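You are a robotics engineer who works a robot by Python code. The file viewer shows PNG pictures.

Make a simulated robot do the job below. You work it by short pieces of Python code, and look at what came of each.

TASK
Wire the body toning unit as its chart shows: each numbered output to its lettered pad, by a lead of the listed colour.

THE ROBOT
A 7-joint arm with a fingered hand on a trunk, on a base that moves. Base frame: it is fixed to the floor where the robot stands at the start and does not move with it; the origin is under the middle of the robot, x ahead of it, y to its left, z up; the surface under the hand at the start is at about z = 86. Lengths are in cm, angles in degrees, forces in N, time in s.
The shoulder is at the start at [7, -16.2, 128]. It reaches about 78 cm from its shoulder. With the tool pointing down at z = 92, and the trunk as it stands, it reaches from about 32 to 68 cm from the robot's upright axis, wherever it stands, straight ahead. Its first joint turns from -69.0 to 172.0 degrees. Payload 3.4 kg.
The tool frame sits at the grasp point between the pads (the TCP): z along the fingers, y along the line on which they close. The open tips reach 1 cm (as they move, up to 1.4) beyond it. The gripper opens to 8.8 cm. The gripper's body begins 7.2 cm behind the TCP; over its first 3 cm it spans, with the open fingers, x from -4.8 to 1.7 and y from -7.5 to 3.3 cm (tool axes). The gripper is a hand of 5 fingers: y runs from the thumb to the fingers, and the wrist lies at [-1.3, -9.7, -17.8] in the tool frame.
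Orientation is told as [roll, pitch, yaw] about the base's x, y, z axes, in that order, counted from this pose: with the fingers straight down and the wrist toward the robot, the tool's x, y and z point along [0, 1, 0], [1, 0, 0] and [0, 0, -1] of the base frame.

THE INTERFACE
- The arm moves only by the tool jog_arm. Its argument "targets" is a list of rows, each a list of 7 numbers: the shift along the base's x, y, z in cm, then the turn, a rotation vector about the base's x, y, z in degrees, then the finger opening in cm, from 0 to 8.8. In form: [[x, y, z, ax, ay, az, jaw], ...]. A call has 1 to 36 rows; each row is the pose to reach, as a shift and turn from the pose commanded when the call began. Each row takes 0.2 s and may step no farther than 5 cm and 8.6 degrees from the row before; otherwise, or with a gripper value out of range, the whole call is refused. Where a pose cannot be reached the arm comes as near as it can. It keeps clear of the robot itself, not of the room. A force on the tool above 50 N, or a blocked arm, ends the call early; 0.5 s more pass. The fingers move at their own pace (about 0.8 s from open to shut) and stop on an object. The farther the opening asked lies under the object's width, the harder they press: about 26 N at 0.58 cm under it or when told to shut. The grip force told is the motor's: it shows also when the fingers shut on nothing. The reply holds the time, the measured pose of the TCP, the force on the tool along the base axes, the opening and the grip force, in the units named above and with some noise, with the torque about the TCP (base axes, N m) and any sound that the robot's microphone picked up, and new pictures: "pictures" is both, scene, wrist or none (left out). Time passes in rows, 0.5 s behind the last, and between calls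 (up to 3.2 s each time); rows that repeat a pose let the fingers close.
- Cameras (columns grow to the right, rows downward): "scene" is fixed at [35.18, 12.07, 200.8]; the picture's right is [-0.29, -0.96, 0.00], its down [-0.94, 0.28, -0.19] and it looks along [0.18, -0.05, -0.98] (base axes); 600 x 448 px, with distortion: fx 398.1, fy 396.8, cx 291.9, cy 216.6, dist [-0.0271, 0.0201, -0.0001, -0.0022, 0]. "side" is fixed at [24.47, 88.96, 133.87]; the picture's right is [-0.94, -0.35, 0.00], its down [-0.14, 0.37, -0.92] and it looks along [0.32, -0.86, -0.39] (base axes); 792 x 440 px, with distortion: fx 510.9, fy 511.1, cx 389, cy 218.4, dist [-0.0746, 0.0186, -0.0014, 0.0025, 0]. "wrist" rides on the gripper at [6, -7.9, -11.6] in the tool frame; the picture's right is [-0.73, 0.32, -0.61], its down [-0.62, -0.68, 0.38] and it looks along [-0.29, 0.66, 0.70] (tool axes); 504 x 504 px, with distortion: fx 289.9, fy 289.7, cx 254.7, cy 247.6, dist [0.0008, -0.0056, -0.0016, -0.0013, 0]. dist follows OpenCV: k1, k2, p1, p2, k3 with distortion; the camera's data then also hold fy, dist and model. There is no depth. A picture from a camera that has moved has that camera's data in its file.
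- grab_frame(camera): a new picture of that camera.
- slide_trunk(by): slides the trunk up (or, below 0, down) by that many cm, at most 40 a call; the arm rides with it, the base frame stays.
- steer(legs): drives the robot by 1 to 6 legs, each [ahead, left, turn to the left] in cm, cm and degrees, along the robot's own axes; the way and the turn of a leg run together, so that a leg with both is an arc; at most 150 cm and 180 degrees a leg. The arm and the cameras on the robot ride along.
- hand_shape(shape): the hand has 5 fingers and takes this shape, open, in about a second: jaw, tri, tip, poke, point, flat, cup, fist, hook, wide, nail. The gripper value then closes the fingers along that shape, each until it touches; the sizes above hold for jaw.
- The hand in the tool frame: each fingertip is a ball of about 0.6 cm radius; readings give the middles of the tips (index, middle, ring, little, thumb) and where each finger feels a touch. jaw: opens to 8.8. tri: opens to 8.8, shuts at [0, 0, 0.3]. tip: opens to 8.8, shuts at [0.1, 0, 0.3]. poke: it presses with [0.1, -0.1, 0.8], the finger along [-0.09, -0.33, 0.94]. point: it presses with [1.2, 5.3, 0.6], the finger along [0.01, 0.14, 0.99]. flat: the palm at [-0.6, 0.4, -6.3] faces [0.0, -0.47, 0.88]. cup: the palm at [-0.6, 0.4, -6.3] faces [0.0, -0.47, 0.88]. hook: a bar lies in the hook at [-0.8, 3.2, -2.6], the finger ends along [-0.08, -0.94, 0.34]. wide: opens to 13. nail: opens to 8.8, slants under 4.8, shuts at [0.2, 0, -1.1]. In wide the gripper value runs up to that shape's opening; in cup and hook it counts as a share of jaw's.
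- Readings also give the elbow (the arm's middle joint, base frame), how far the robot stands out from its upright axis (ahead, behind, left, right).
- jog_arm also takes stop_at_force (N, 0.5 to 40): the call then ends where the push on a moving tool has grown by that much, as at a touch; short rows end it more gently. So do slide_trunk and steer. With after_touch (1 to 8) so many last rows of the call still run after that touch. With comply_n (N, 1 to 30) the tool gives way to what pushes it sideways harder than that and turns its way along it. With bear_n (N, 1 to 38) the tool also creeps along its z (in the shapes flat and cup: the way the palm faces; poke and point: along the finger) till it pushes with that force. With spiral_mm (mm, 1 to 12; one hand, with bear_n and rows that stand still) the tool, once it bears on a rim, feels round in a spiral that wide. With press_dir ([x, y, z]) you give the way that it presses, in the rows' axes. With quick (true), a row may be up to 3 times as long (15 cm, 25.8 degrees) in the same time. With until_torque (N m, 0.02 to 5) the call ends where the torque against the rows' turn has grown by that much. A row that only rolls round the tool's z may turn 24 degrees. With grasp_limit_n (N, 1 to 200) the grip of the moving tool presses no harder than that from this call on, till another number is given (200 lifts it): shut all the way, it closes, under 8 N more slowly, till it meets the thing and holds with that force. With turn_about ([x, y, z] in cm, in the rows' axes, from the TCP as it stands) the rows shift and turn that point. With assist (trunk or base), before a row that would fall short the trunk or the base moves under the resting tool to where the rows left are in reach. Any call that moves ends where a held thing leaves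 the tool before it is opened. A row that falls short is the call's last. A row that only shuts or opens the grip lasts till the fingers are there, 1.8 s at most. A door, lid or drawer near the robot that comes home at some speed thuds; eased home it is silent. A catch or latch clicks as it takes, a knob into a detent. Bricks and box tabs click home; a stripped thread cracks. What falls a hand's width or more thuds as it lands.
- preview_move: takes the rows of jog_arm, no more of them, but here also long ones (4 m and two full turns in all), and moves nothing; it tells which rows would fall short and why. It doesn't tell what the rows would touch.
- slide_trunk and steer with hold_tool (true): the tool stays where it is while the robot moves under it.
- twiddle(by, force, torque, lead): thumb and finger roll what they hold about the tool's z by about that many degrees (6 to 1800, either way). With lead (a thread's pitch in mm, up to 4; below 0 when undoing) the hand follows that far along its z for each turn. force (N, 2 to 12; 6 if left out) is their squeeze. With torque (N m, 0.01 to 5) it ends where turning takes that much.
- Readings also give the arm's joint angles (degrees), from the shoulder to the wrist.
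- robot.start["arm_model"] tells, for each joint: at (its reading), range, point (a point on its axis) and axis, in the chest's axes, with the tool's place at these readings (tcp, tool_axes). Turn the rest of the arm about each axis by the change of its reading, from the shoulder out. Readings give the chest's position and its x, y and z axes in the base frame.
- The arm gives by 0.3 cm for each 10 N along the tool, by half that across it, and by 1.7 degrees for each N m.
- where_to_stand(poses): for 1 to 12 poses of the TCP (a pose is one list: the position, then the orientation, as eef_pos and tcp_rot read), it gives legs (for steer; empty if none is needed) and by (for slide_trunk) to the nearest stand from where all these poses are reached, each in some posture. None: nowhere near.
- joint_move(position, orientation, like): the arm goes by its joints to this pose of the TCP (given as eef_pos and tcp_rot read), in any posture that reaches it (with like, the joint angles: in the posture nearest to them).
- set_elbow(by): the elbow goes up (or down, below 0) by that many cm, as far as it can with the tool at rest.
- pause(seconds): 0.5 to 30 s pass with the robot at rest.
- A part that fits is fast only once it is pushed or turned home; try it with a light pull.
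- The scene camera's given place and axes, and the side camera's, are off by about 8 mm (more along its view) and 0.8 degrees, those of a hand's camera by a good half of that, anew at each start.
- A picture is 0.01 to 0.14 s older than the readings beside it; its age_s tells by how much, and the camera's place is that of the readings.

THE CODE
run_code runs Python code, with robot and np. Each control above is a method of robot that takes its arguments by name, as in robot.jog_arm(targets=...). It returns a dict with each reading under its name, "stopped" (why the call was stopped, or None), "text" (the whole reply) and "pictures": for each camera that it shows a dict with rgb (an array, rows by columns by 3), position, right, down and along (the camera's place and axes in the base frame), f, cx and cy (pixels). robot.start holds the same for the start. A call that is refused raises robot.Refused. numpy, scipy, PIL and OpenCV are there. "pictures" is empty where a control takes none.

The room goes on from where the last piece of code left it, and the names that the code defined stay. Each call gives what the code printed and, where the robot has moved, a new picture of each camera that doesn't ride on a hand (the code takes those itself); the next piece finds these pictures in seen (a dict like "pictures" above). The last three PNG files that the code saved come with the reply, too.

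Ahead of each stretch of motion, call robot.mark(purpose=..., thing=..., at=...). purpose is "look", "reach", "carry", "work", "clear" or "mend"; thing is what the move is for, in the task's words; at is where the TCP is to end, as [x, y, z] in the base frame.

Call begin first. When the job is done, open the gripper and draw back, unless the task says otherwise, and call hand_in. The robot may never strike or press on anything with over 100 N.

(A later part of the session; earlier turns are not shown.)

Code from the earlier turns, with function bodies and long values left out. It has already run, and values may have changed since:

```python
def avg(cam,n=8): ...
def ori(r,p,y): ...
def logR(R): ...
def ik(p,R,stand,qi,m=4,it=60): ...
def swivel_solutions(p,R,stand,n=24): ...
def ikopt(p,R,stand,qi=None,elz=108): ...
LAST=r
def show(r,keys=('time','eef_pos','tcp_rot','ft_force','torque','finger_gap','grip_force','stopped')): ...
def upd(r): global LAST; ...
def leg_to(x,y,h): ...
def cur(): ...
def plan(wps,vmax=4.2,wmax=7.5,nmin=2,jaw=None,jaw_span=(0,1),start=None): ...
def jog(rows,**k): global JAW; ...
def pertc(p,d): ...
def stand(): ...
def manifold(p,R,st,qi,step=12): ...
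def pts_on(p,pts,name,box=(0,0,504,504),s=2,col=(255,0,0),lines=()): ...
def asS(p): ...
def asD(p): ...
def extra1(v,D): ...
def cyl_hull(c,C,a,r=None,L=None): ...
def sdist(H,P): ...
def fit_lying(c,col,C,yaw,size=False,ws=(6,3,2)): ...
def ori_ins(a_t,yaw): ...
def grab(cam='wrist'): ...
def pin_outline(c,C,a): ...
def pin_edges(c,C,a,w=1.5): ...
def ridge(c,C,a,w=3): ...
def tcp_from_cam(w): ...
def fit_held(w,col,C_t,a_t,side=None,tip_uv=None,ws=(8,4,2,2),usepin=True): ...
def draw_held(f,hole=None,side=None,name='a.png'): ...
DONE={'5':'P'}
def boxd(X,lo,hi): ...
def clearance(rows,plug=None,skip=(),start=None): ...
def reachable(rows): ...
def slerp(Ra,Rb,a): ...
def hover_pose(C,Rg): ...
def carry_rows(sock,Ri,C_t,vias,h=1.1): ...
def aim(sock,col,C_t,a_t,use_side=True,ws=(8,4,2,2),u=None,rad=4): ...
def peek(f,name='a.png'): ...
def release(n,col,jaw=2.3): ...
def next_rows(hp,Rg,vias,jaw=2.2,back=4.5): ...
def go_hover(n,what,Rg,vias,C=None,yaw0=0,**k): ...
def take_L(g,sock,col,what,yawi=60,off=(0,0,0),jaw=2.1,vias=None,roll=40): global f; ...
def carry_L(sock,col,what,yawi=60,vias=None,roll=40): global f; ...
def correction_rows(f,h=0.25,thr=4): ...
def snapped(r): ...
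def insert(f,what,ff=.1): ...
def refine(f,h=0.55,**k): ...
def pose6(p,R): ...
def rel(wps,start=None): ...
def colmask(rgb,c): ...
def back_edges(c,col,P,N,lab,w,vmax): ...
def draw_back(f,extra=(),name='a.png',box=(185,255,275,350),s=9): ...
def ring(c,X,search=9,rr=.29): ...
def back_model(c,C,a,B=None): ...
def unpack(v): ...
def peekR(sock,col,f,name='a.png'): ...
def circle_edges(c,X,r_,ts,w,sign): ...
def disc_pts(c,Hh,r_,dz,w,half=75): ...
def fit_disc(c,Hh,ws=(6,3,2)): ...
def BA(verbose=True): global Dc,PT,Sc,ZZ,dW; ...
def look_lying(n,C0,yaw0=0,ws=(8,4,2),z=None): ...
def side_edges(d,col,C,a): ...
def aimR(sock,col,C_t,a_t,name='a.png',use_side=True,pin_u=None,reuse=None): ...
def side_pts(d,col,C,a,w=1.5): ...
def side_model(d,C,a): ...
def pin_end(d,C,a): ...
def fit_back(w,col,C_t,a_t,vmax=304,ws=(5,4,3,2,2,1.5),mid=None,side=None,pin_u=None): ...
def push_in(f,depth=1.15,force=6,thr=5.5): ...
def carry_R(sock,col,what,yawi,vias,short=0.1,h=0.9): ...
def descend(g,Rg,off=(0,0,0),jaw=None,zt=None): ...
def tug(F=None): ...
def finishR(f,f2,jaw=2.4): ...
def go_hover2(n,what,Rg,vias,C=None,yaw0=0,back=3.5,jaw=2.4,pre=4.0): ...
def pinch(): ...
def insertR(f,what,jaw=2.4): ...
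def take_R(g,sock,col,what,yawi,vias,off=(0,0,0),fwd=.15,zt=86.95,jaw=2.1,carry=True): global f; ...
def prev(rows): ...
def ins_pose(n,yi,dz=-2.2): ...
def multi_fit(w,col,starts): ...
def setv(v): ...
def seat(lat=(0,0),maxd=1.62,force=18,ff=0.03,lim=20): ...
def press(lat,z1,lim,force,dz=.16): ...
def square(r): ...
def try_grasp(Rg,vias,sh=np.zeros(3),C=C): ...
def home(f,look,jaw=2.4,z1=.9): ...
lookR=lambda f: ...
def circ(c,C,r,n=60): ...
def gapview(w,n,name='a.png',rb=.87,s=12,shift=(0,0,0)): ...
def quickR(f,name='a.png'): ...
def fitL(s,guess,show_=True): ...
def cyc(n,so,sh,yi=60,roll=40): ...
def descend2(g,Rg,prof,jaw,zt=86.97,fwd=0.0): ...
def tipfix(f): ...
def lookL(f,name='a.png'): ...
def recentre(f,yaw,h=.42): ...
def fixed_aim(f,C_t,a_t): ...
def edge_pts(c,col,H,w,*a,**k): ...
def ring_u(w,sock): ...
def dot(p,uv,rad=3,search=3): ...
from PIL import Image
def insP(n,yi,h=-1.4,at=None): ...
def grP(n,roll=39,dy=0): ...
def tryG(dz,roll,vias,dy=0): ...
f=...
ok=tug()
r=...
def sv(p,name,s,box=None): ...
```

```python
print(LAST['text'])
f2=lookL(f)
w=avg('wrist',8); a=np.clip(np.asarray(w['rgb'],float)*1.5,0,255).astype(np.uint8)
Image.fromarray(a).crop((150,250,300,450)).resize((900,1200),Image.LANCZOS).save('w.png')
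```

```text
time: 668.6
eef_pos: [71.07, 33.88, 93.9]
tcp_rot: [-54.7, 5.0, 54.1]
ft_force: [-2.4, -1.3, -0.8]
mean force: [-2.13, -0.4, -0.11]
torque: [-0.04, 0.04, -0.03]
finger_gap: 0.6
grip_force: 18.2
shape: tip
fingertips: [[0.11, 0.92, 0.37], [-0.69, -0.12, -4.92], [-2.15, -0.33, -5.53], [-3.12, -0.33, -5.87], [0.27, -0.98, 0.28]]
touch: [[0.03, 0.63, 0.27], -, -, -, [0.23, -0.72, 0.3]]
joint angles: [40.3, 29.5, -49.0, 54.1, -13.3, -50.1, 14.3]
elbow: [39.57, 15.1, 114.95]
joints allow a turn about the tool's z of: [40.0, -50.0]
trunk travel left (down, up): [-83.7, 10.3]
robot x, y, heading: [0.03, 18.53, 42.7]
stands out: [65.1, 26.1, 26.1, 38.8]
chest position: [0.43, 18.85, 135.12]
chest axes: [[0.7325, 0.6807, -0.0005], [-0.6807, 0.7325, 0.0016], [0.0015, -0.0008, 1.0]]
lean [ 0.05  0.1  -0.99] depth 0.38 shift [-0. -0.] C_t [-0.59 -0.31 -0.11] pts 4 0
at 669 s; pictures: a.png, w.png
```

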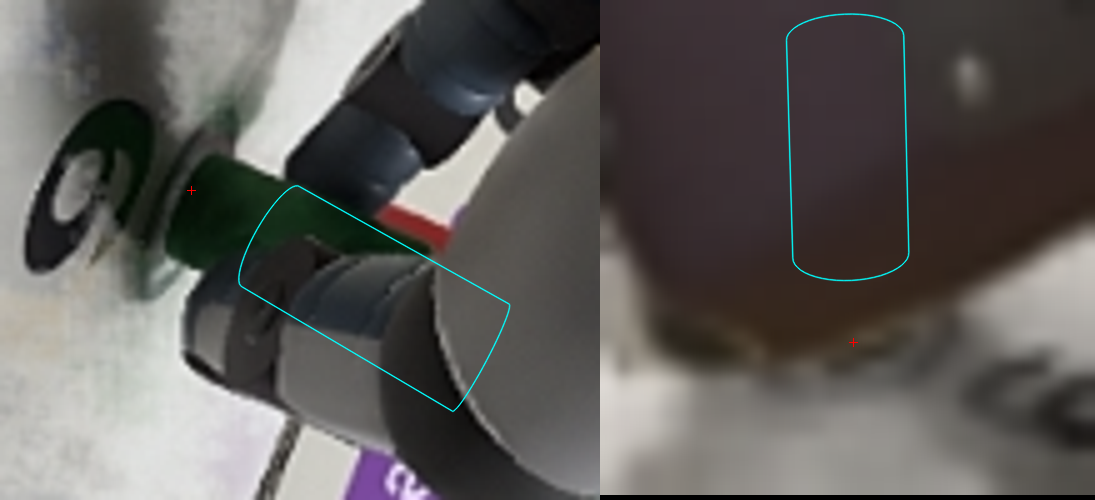

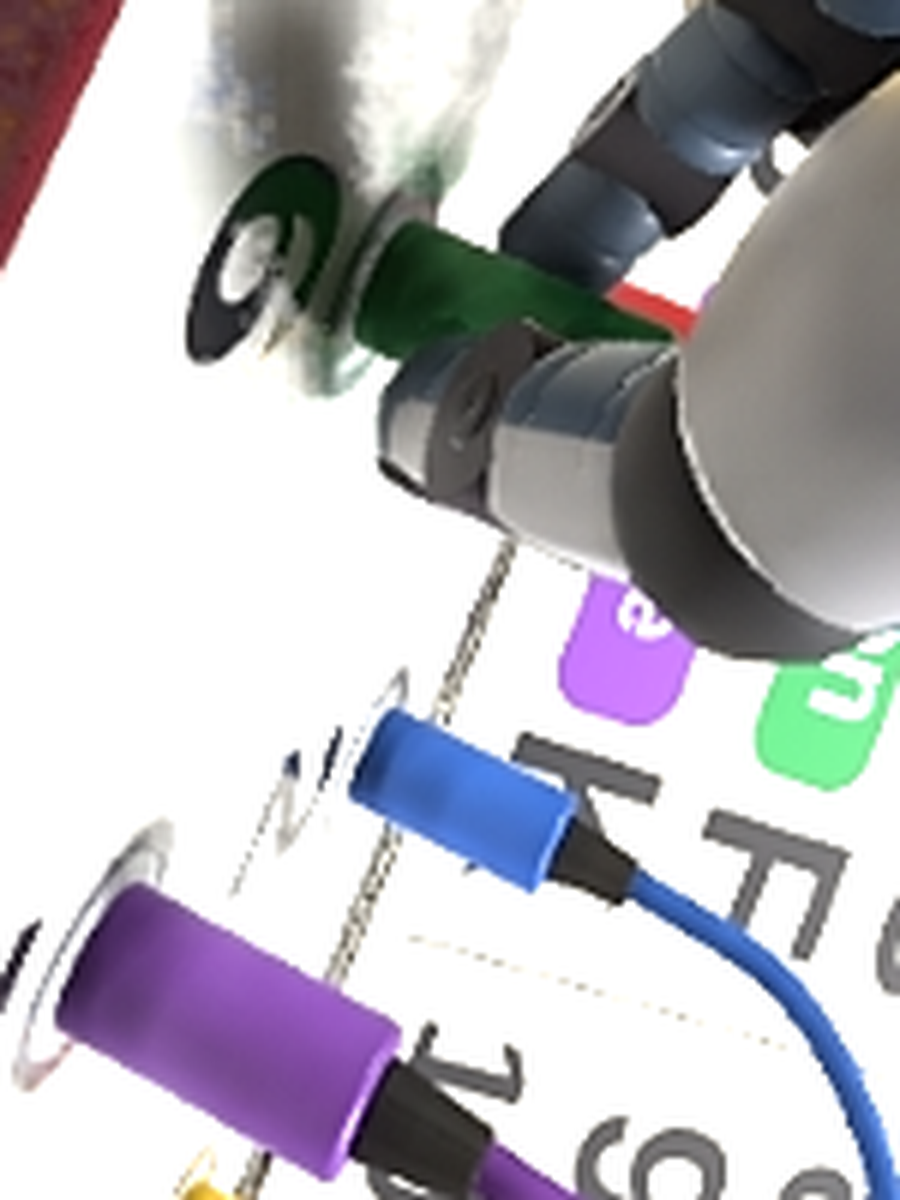

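```python
z0=LAST['eef_pos'][2]
r=jog([[-.03*a,0,.18*a,0,0,0,0] for a in (.6,1,1,1,1)]); print(r['mean force'],round(r['eef_pos'][2]-z0,2),r.get('heard'),r['fingertips'][0],r['fingertips'][4])
w=avg('wrist',6); a=np.clip(np.asarray(w['rgb'],float)*1.5,0,255).astype(np.uint8)
Image.fromarray(a).crop((150,250,300,450)).resize((750,1000),Image.LANCZOS).save('a.png')
if r['mean force'][2]<-1.0 and not r.get('heard'):
    release('6','G',2.2)
    pA,RA=cur(); Rf=ori(-42,0,42); pf=np.array([52.,32,103])
    rows=plan([(pA-RA[:,2]*3.5+[0,0,.5],RA),(np.array([62,36,100.]),slerp(RA,Rf,.4)),(pf,Rf)],jaw=8.0,jaw_span=(.45,1))
    cl=clearance(rows[2:]); print(len(rows),cl,rows[:,6].round(1))
    if reachable(rows) and all(v[0]>.2 for v in cl.values()):
        robot.mark(purpose='clear',thing='hand clear of the wired unit',at=pf.tolist())
        r=jog(rows); show(r); print(r.get('heard'))
        sv(avg('wrist',6),'w.png',2.2); sv(avg('side',10),'d.png',5,(150,135,430,345))
    else: print('NOT MOVED')
```

```text
[-1.26, -2.04, -2.87] 0.03 None [0.07, 0.84, 0.32] [0.27, -0.98, 0.28]
time=670.8 | eef_pos=[71.26, 33.92, 93.72] | tcp_rot=[-54.7, 4.9, 54.1] | ft_force=[-0.7, 0.2, -0.4] | torque=[-0.02, 0.01, 0.0] | finger_gap=2.35 | grip_force=0.0 | stopped=None
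8 {} [2.2 2.2 2.2 2.7 4.  5.4 6.7 8. ]
time=673.6 | eef_pos=[51.76, 31.8, 103.03] | tcp_rot=[-41.9, 0.1, 42.3] | ft_force=[0.4, -0.3, 0.0] | torque=[0.0, 0.01, -0.01] | finger_gap=7.83 | grip_force=0.0 | stopped=None
None
at 674 s; pictures: scene, side, a.png, w.png, d.png
```

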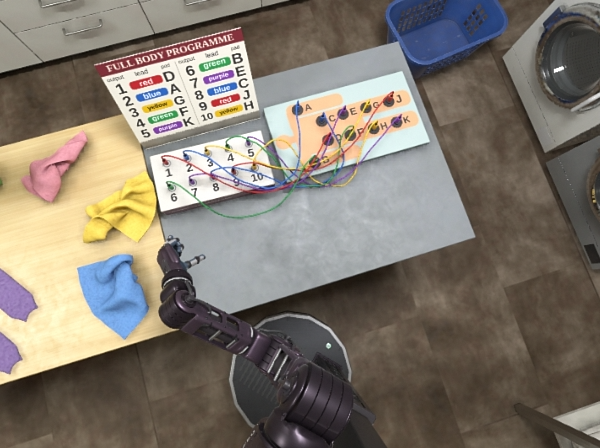

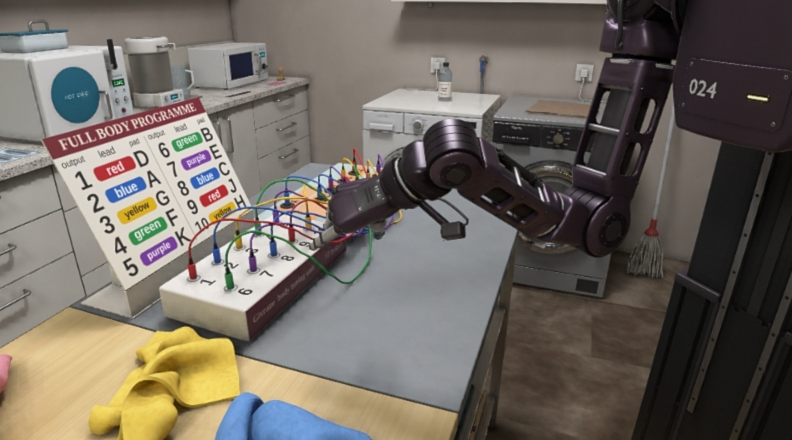

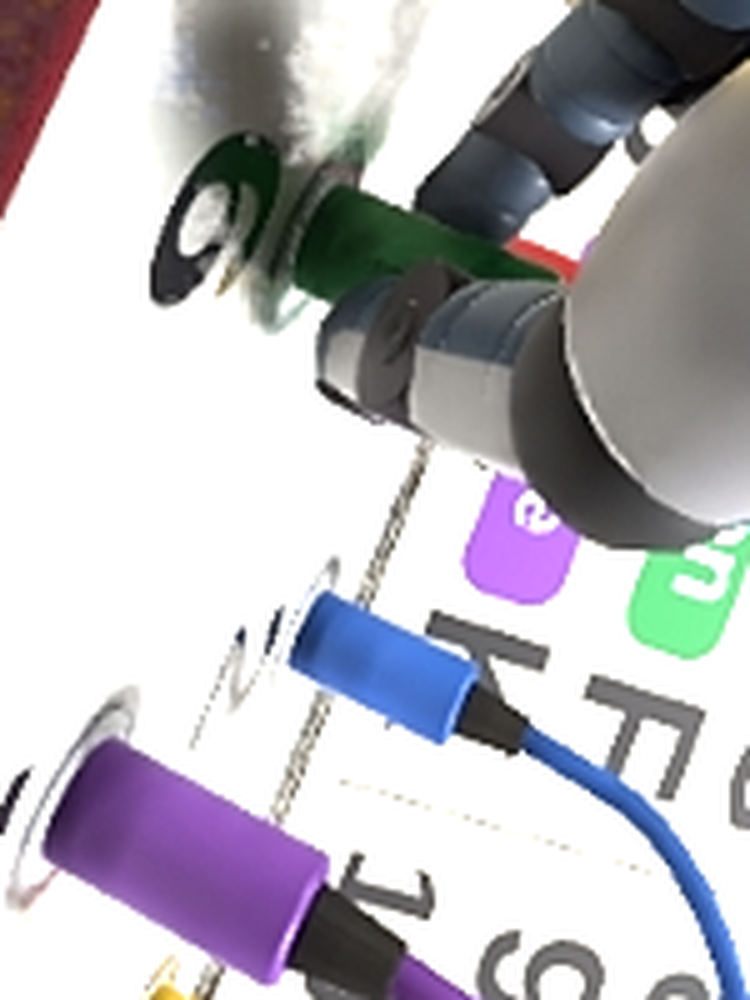

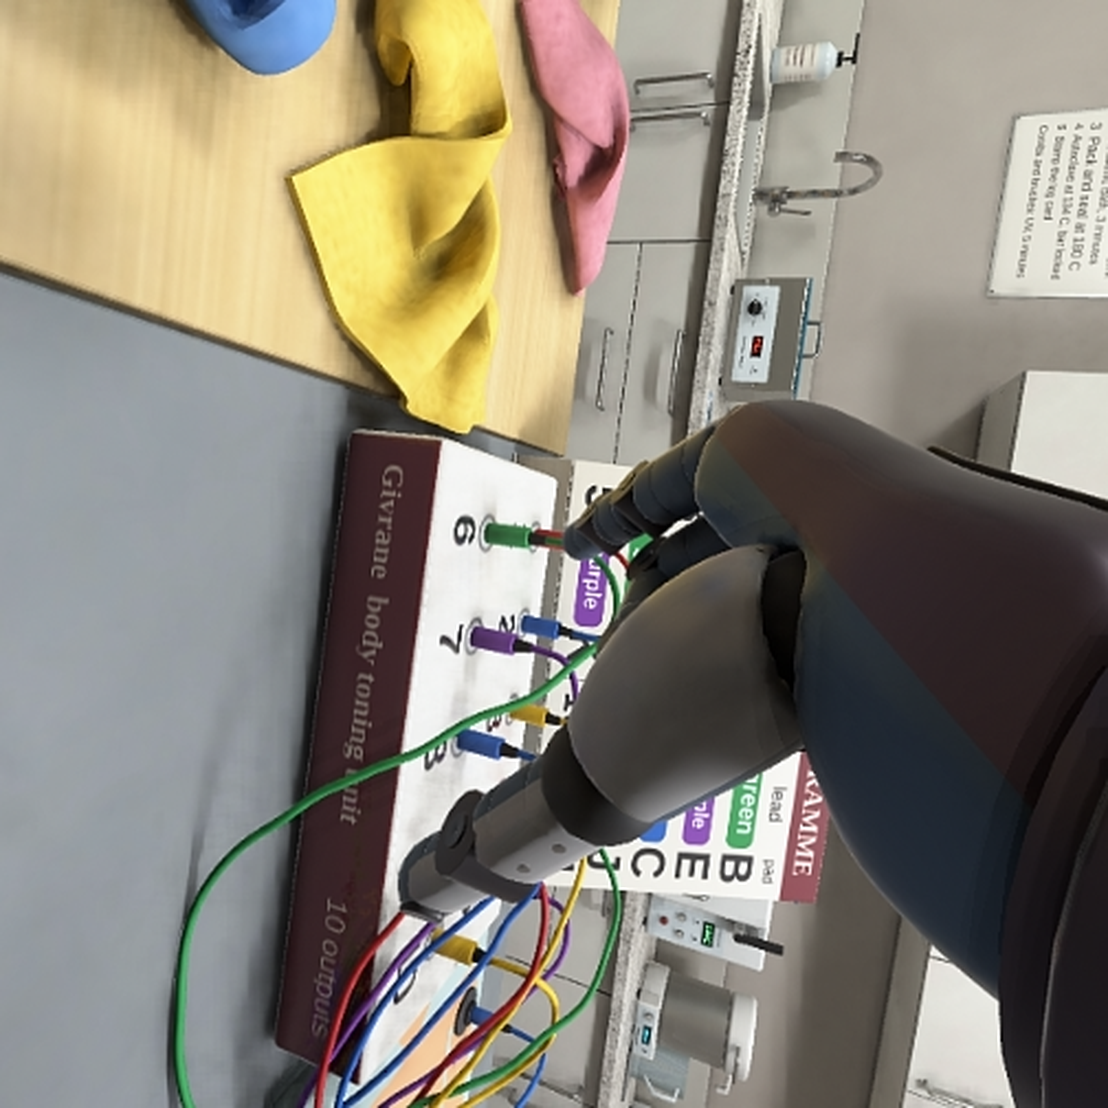

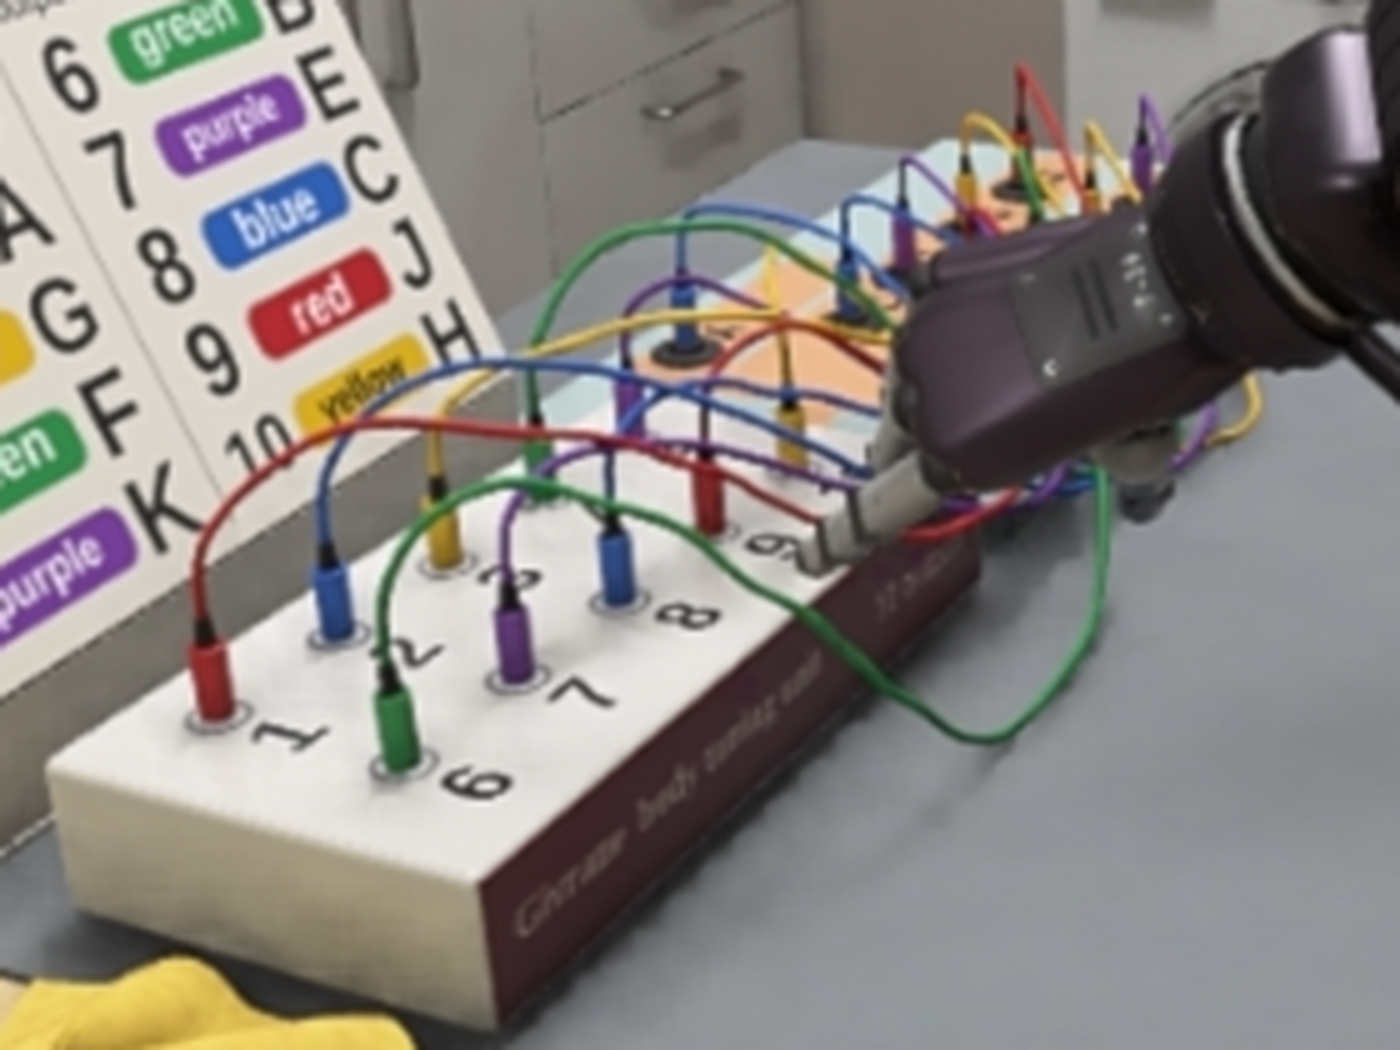

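```python
s=avg('scene',14); sv(s,'s.png',6,(145,65,435,230))
st0=robot.start['pictures']
A=np.asarray(st0['scene']['rgb'],float); B=np.asarray(s['rgb'],float)
Image.fromarray(np.clip(np.hstack([A,B]),0,255).astype(np.uint8)).resize((1800,672),Image.LANCZOS).save('a.png')
d=avg('side',10); A=np.asarray(st0['side']['rgb'],float); B=np.asarray(d['rgb'],float)
Image.fromarray(np.clip(np.vstack([A,B]),0,255).astype(np.uint8)).resize((1188,1320),Image.LANCZOS).save('d.png')
print(len(DONE),DONE)
```

```text
20 {'5': 'P', '10': 'Y', '9': 'R', '4': 'G', 'A': 'B', 'B': 'G', 'C': 'B', 'D': 'R', 'E': 'P', 'F': 'G', 'G': 'Y', 'H': 'Y', 'J': 'R', 'K': 'P', '3': 'Y', '8': 'B', '7': 'P', '2': 'B', '1': 'R', '6': 'G'}
at 674 s; pictures: s.png, a.png, d.png
```

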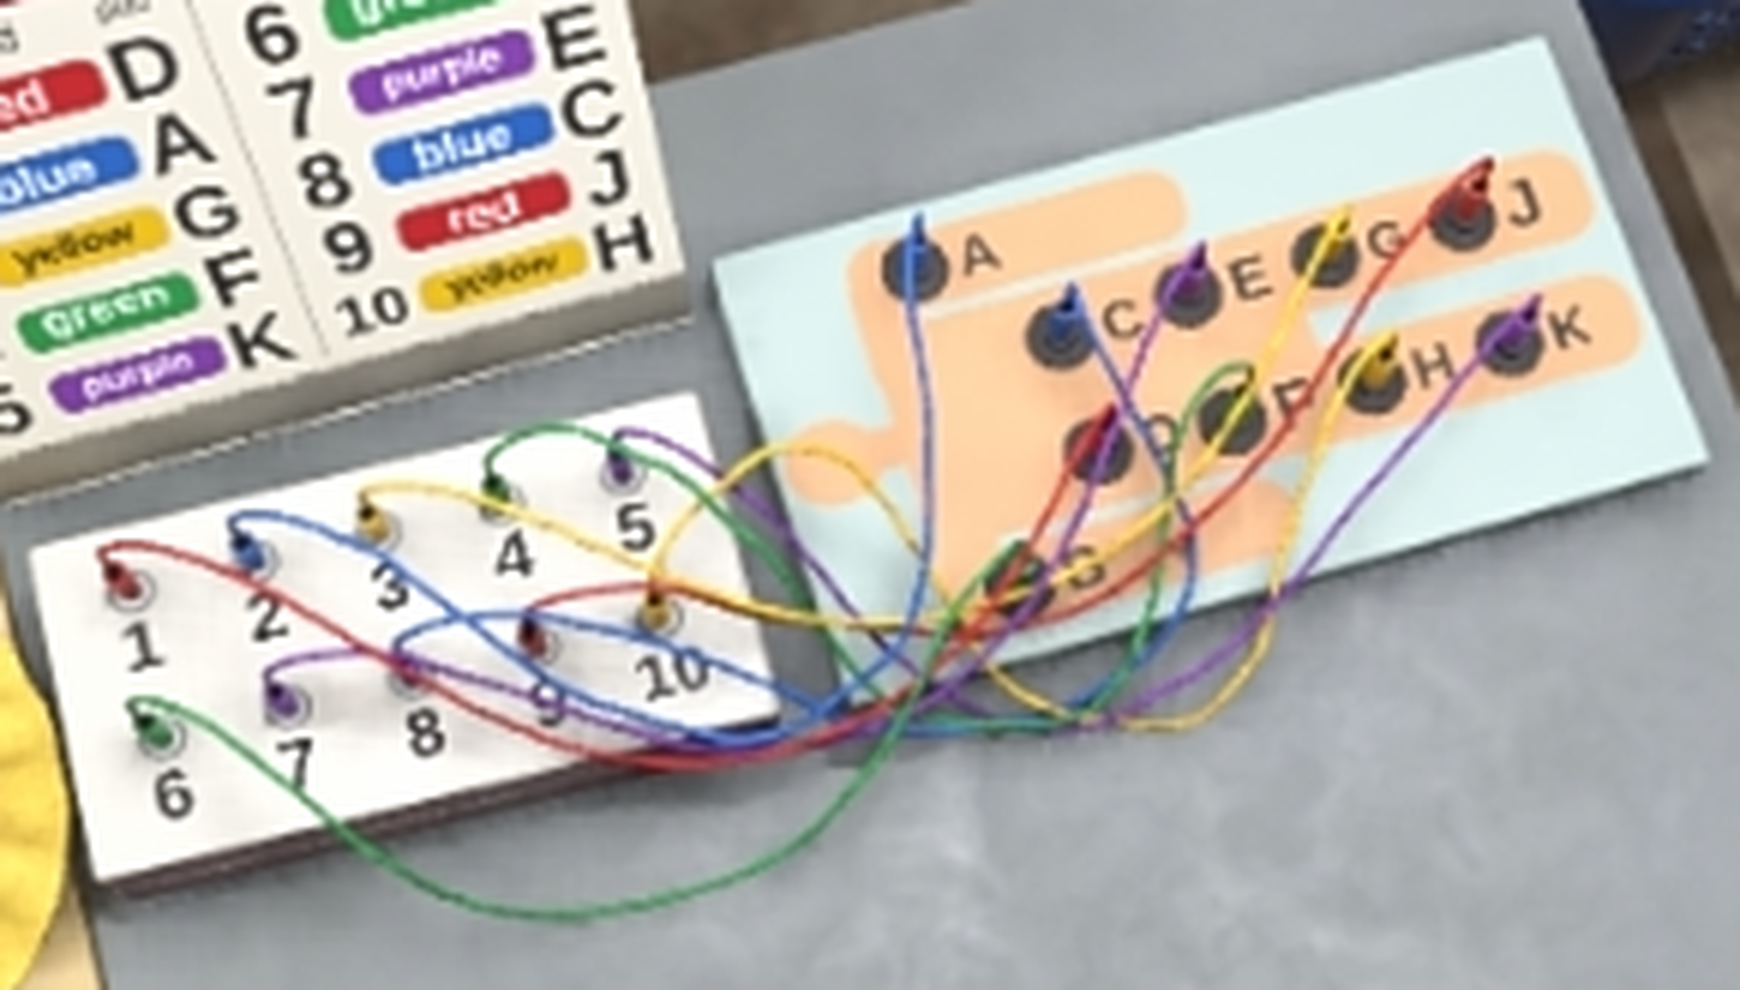

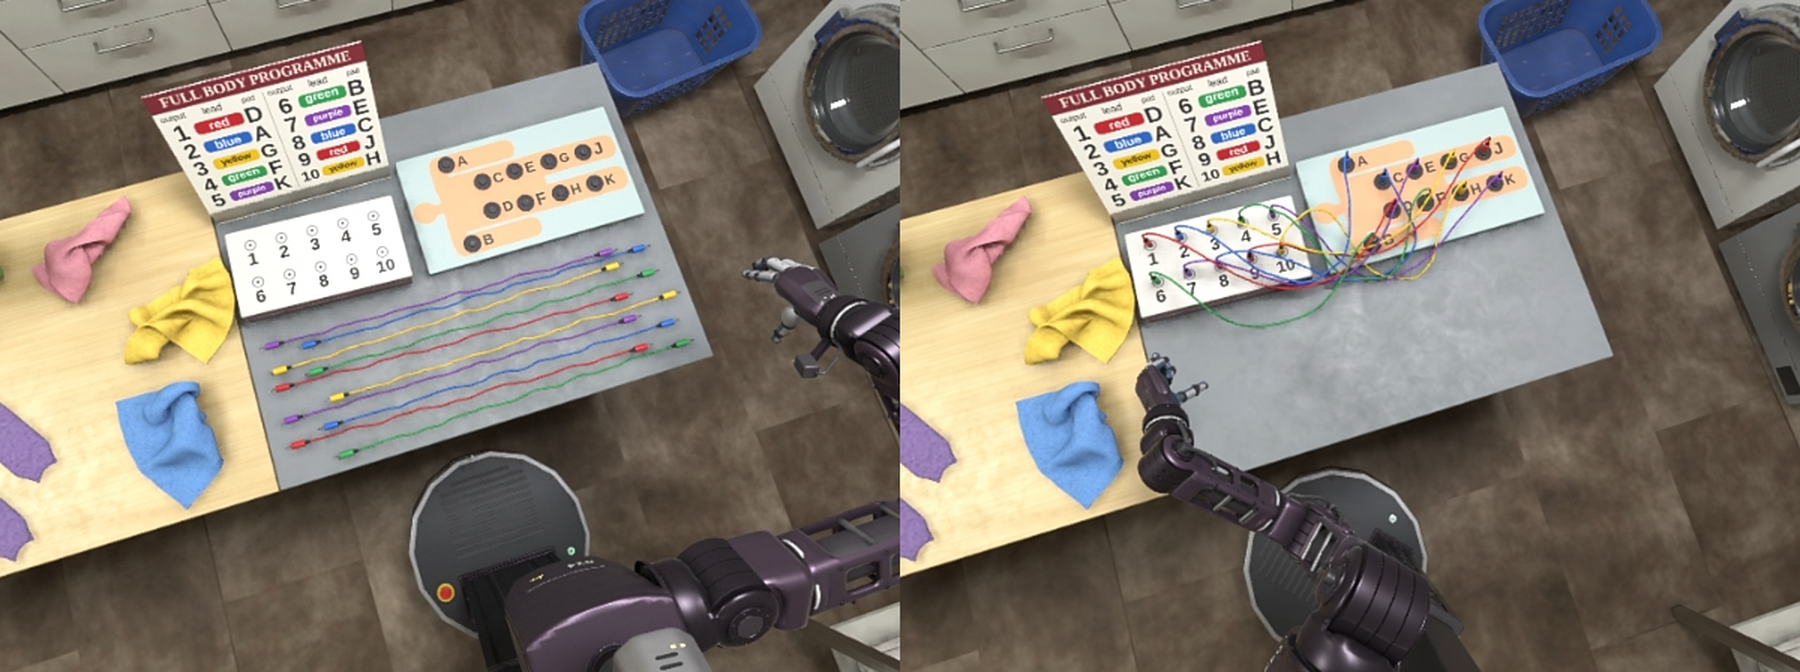

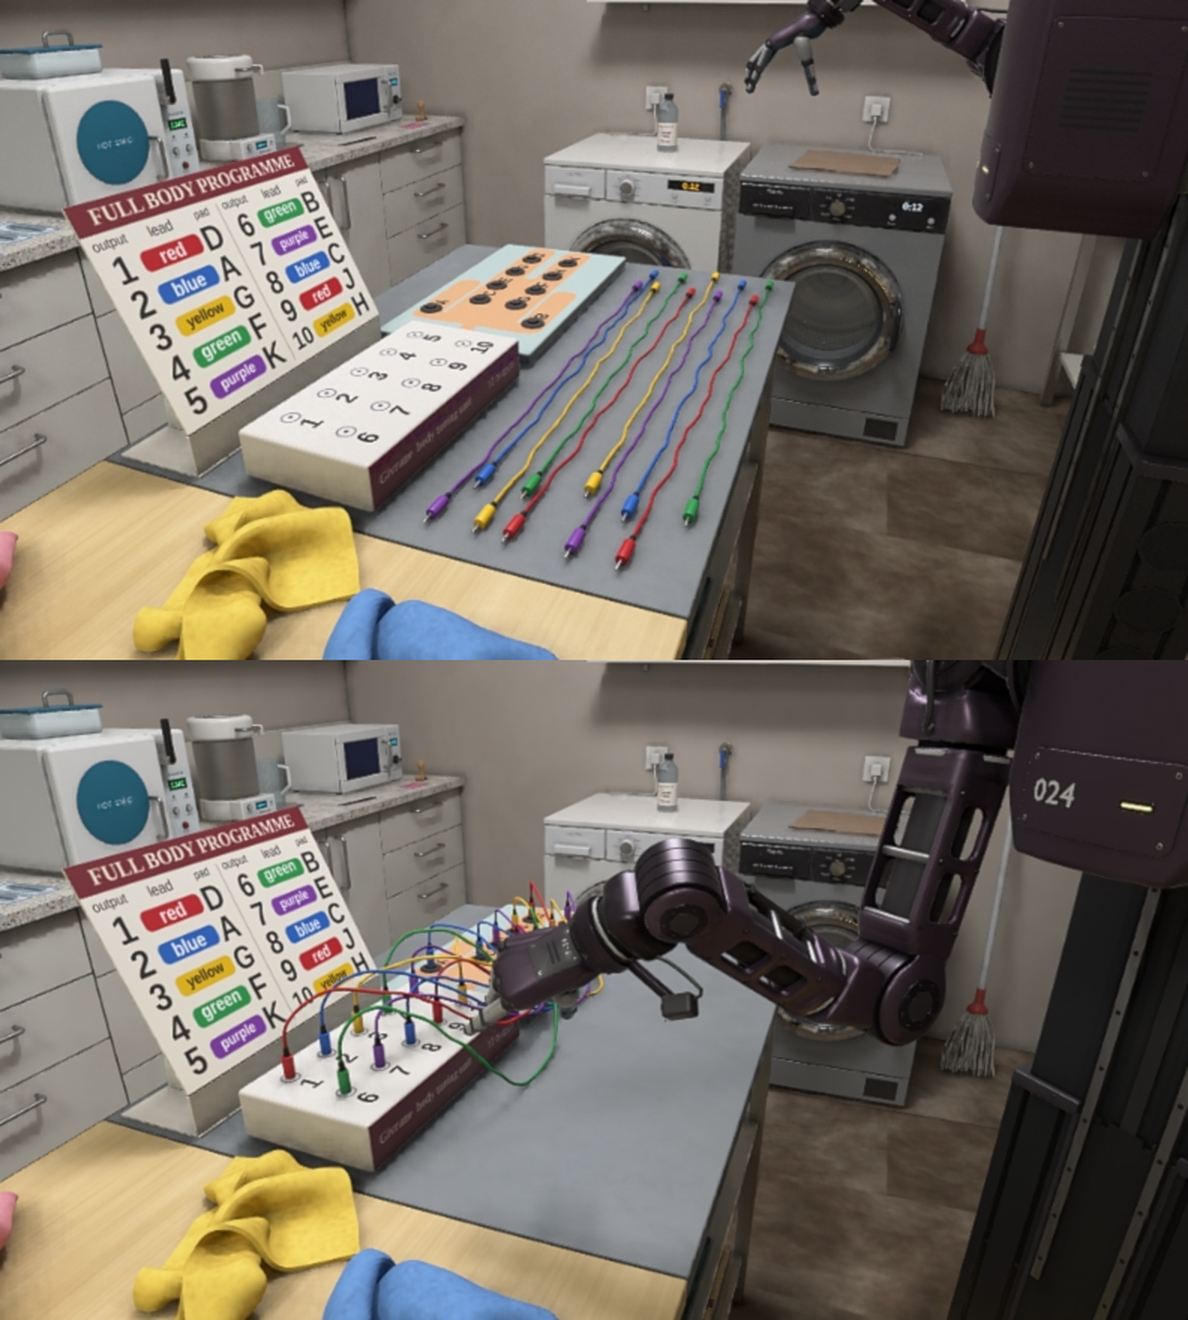

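Request:
hand_in()

```text
Handed in.
```

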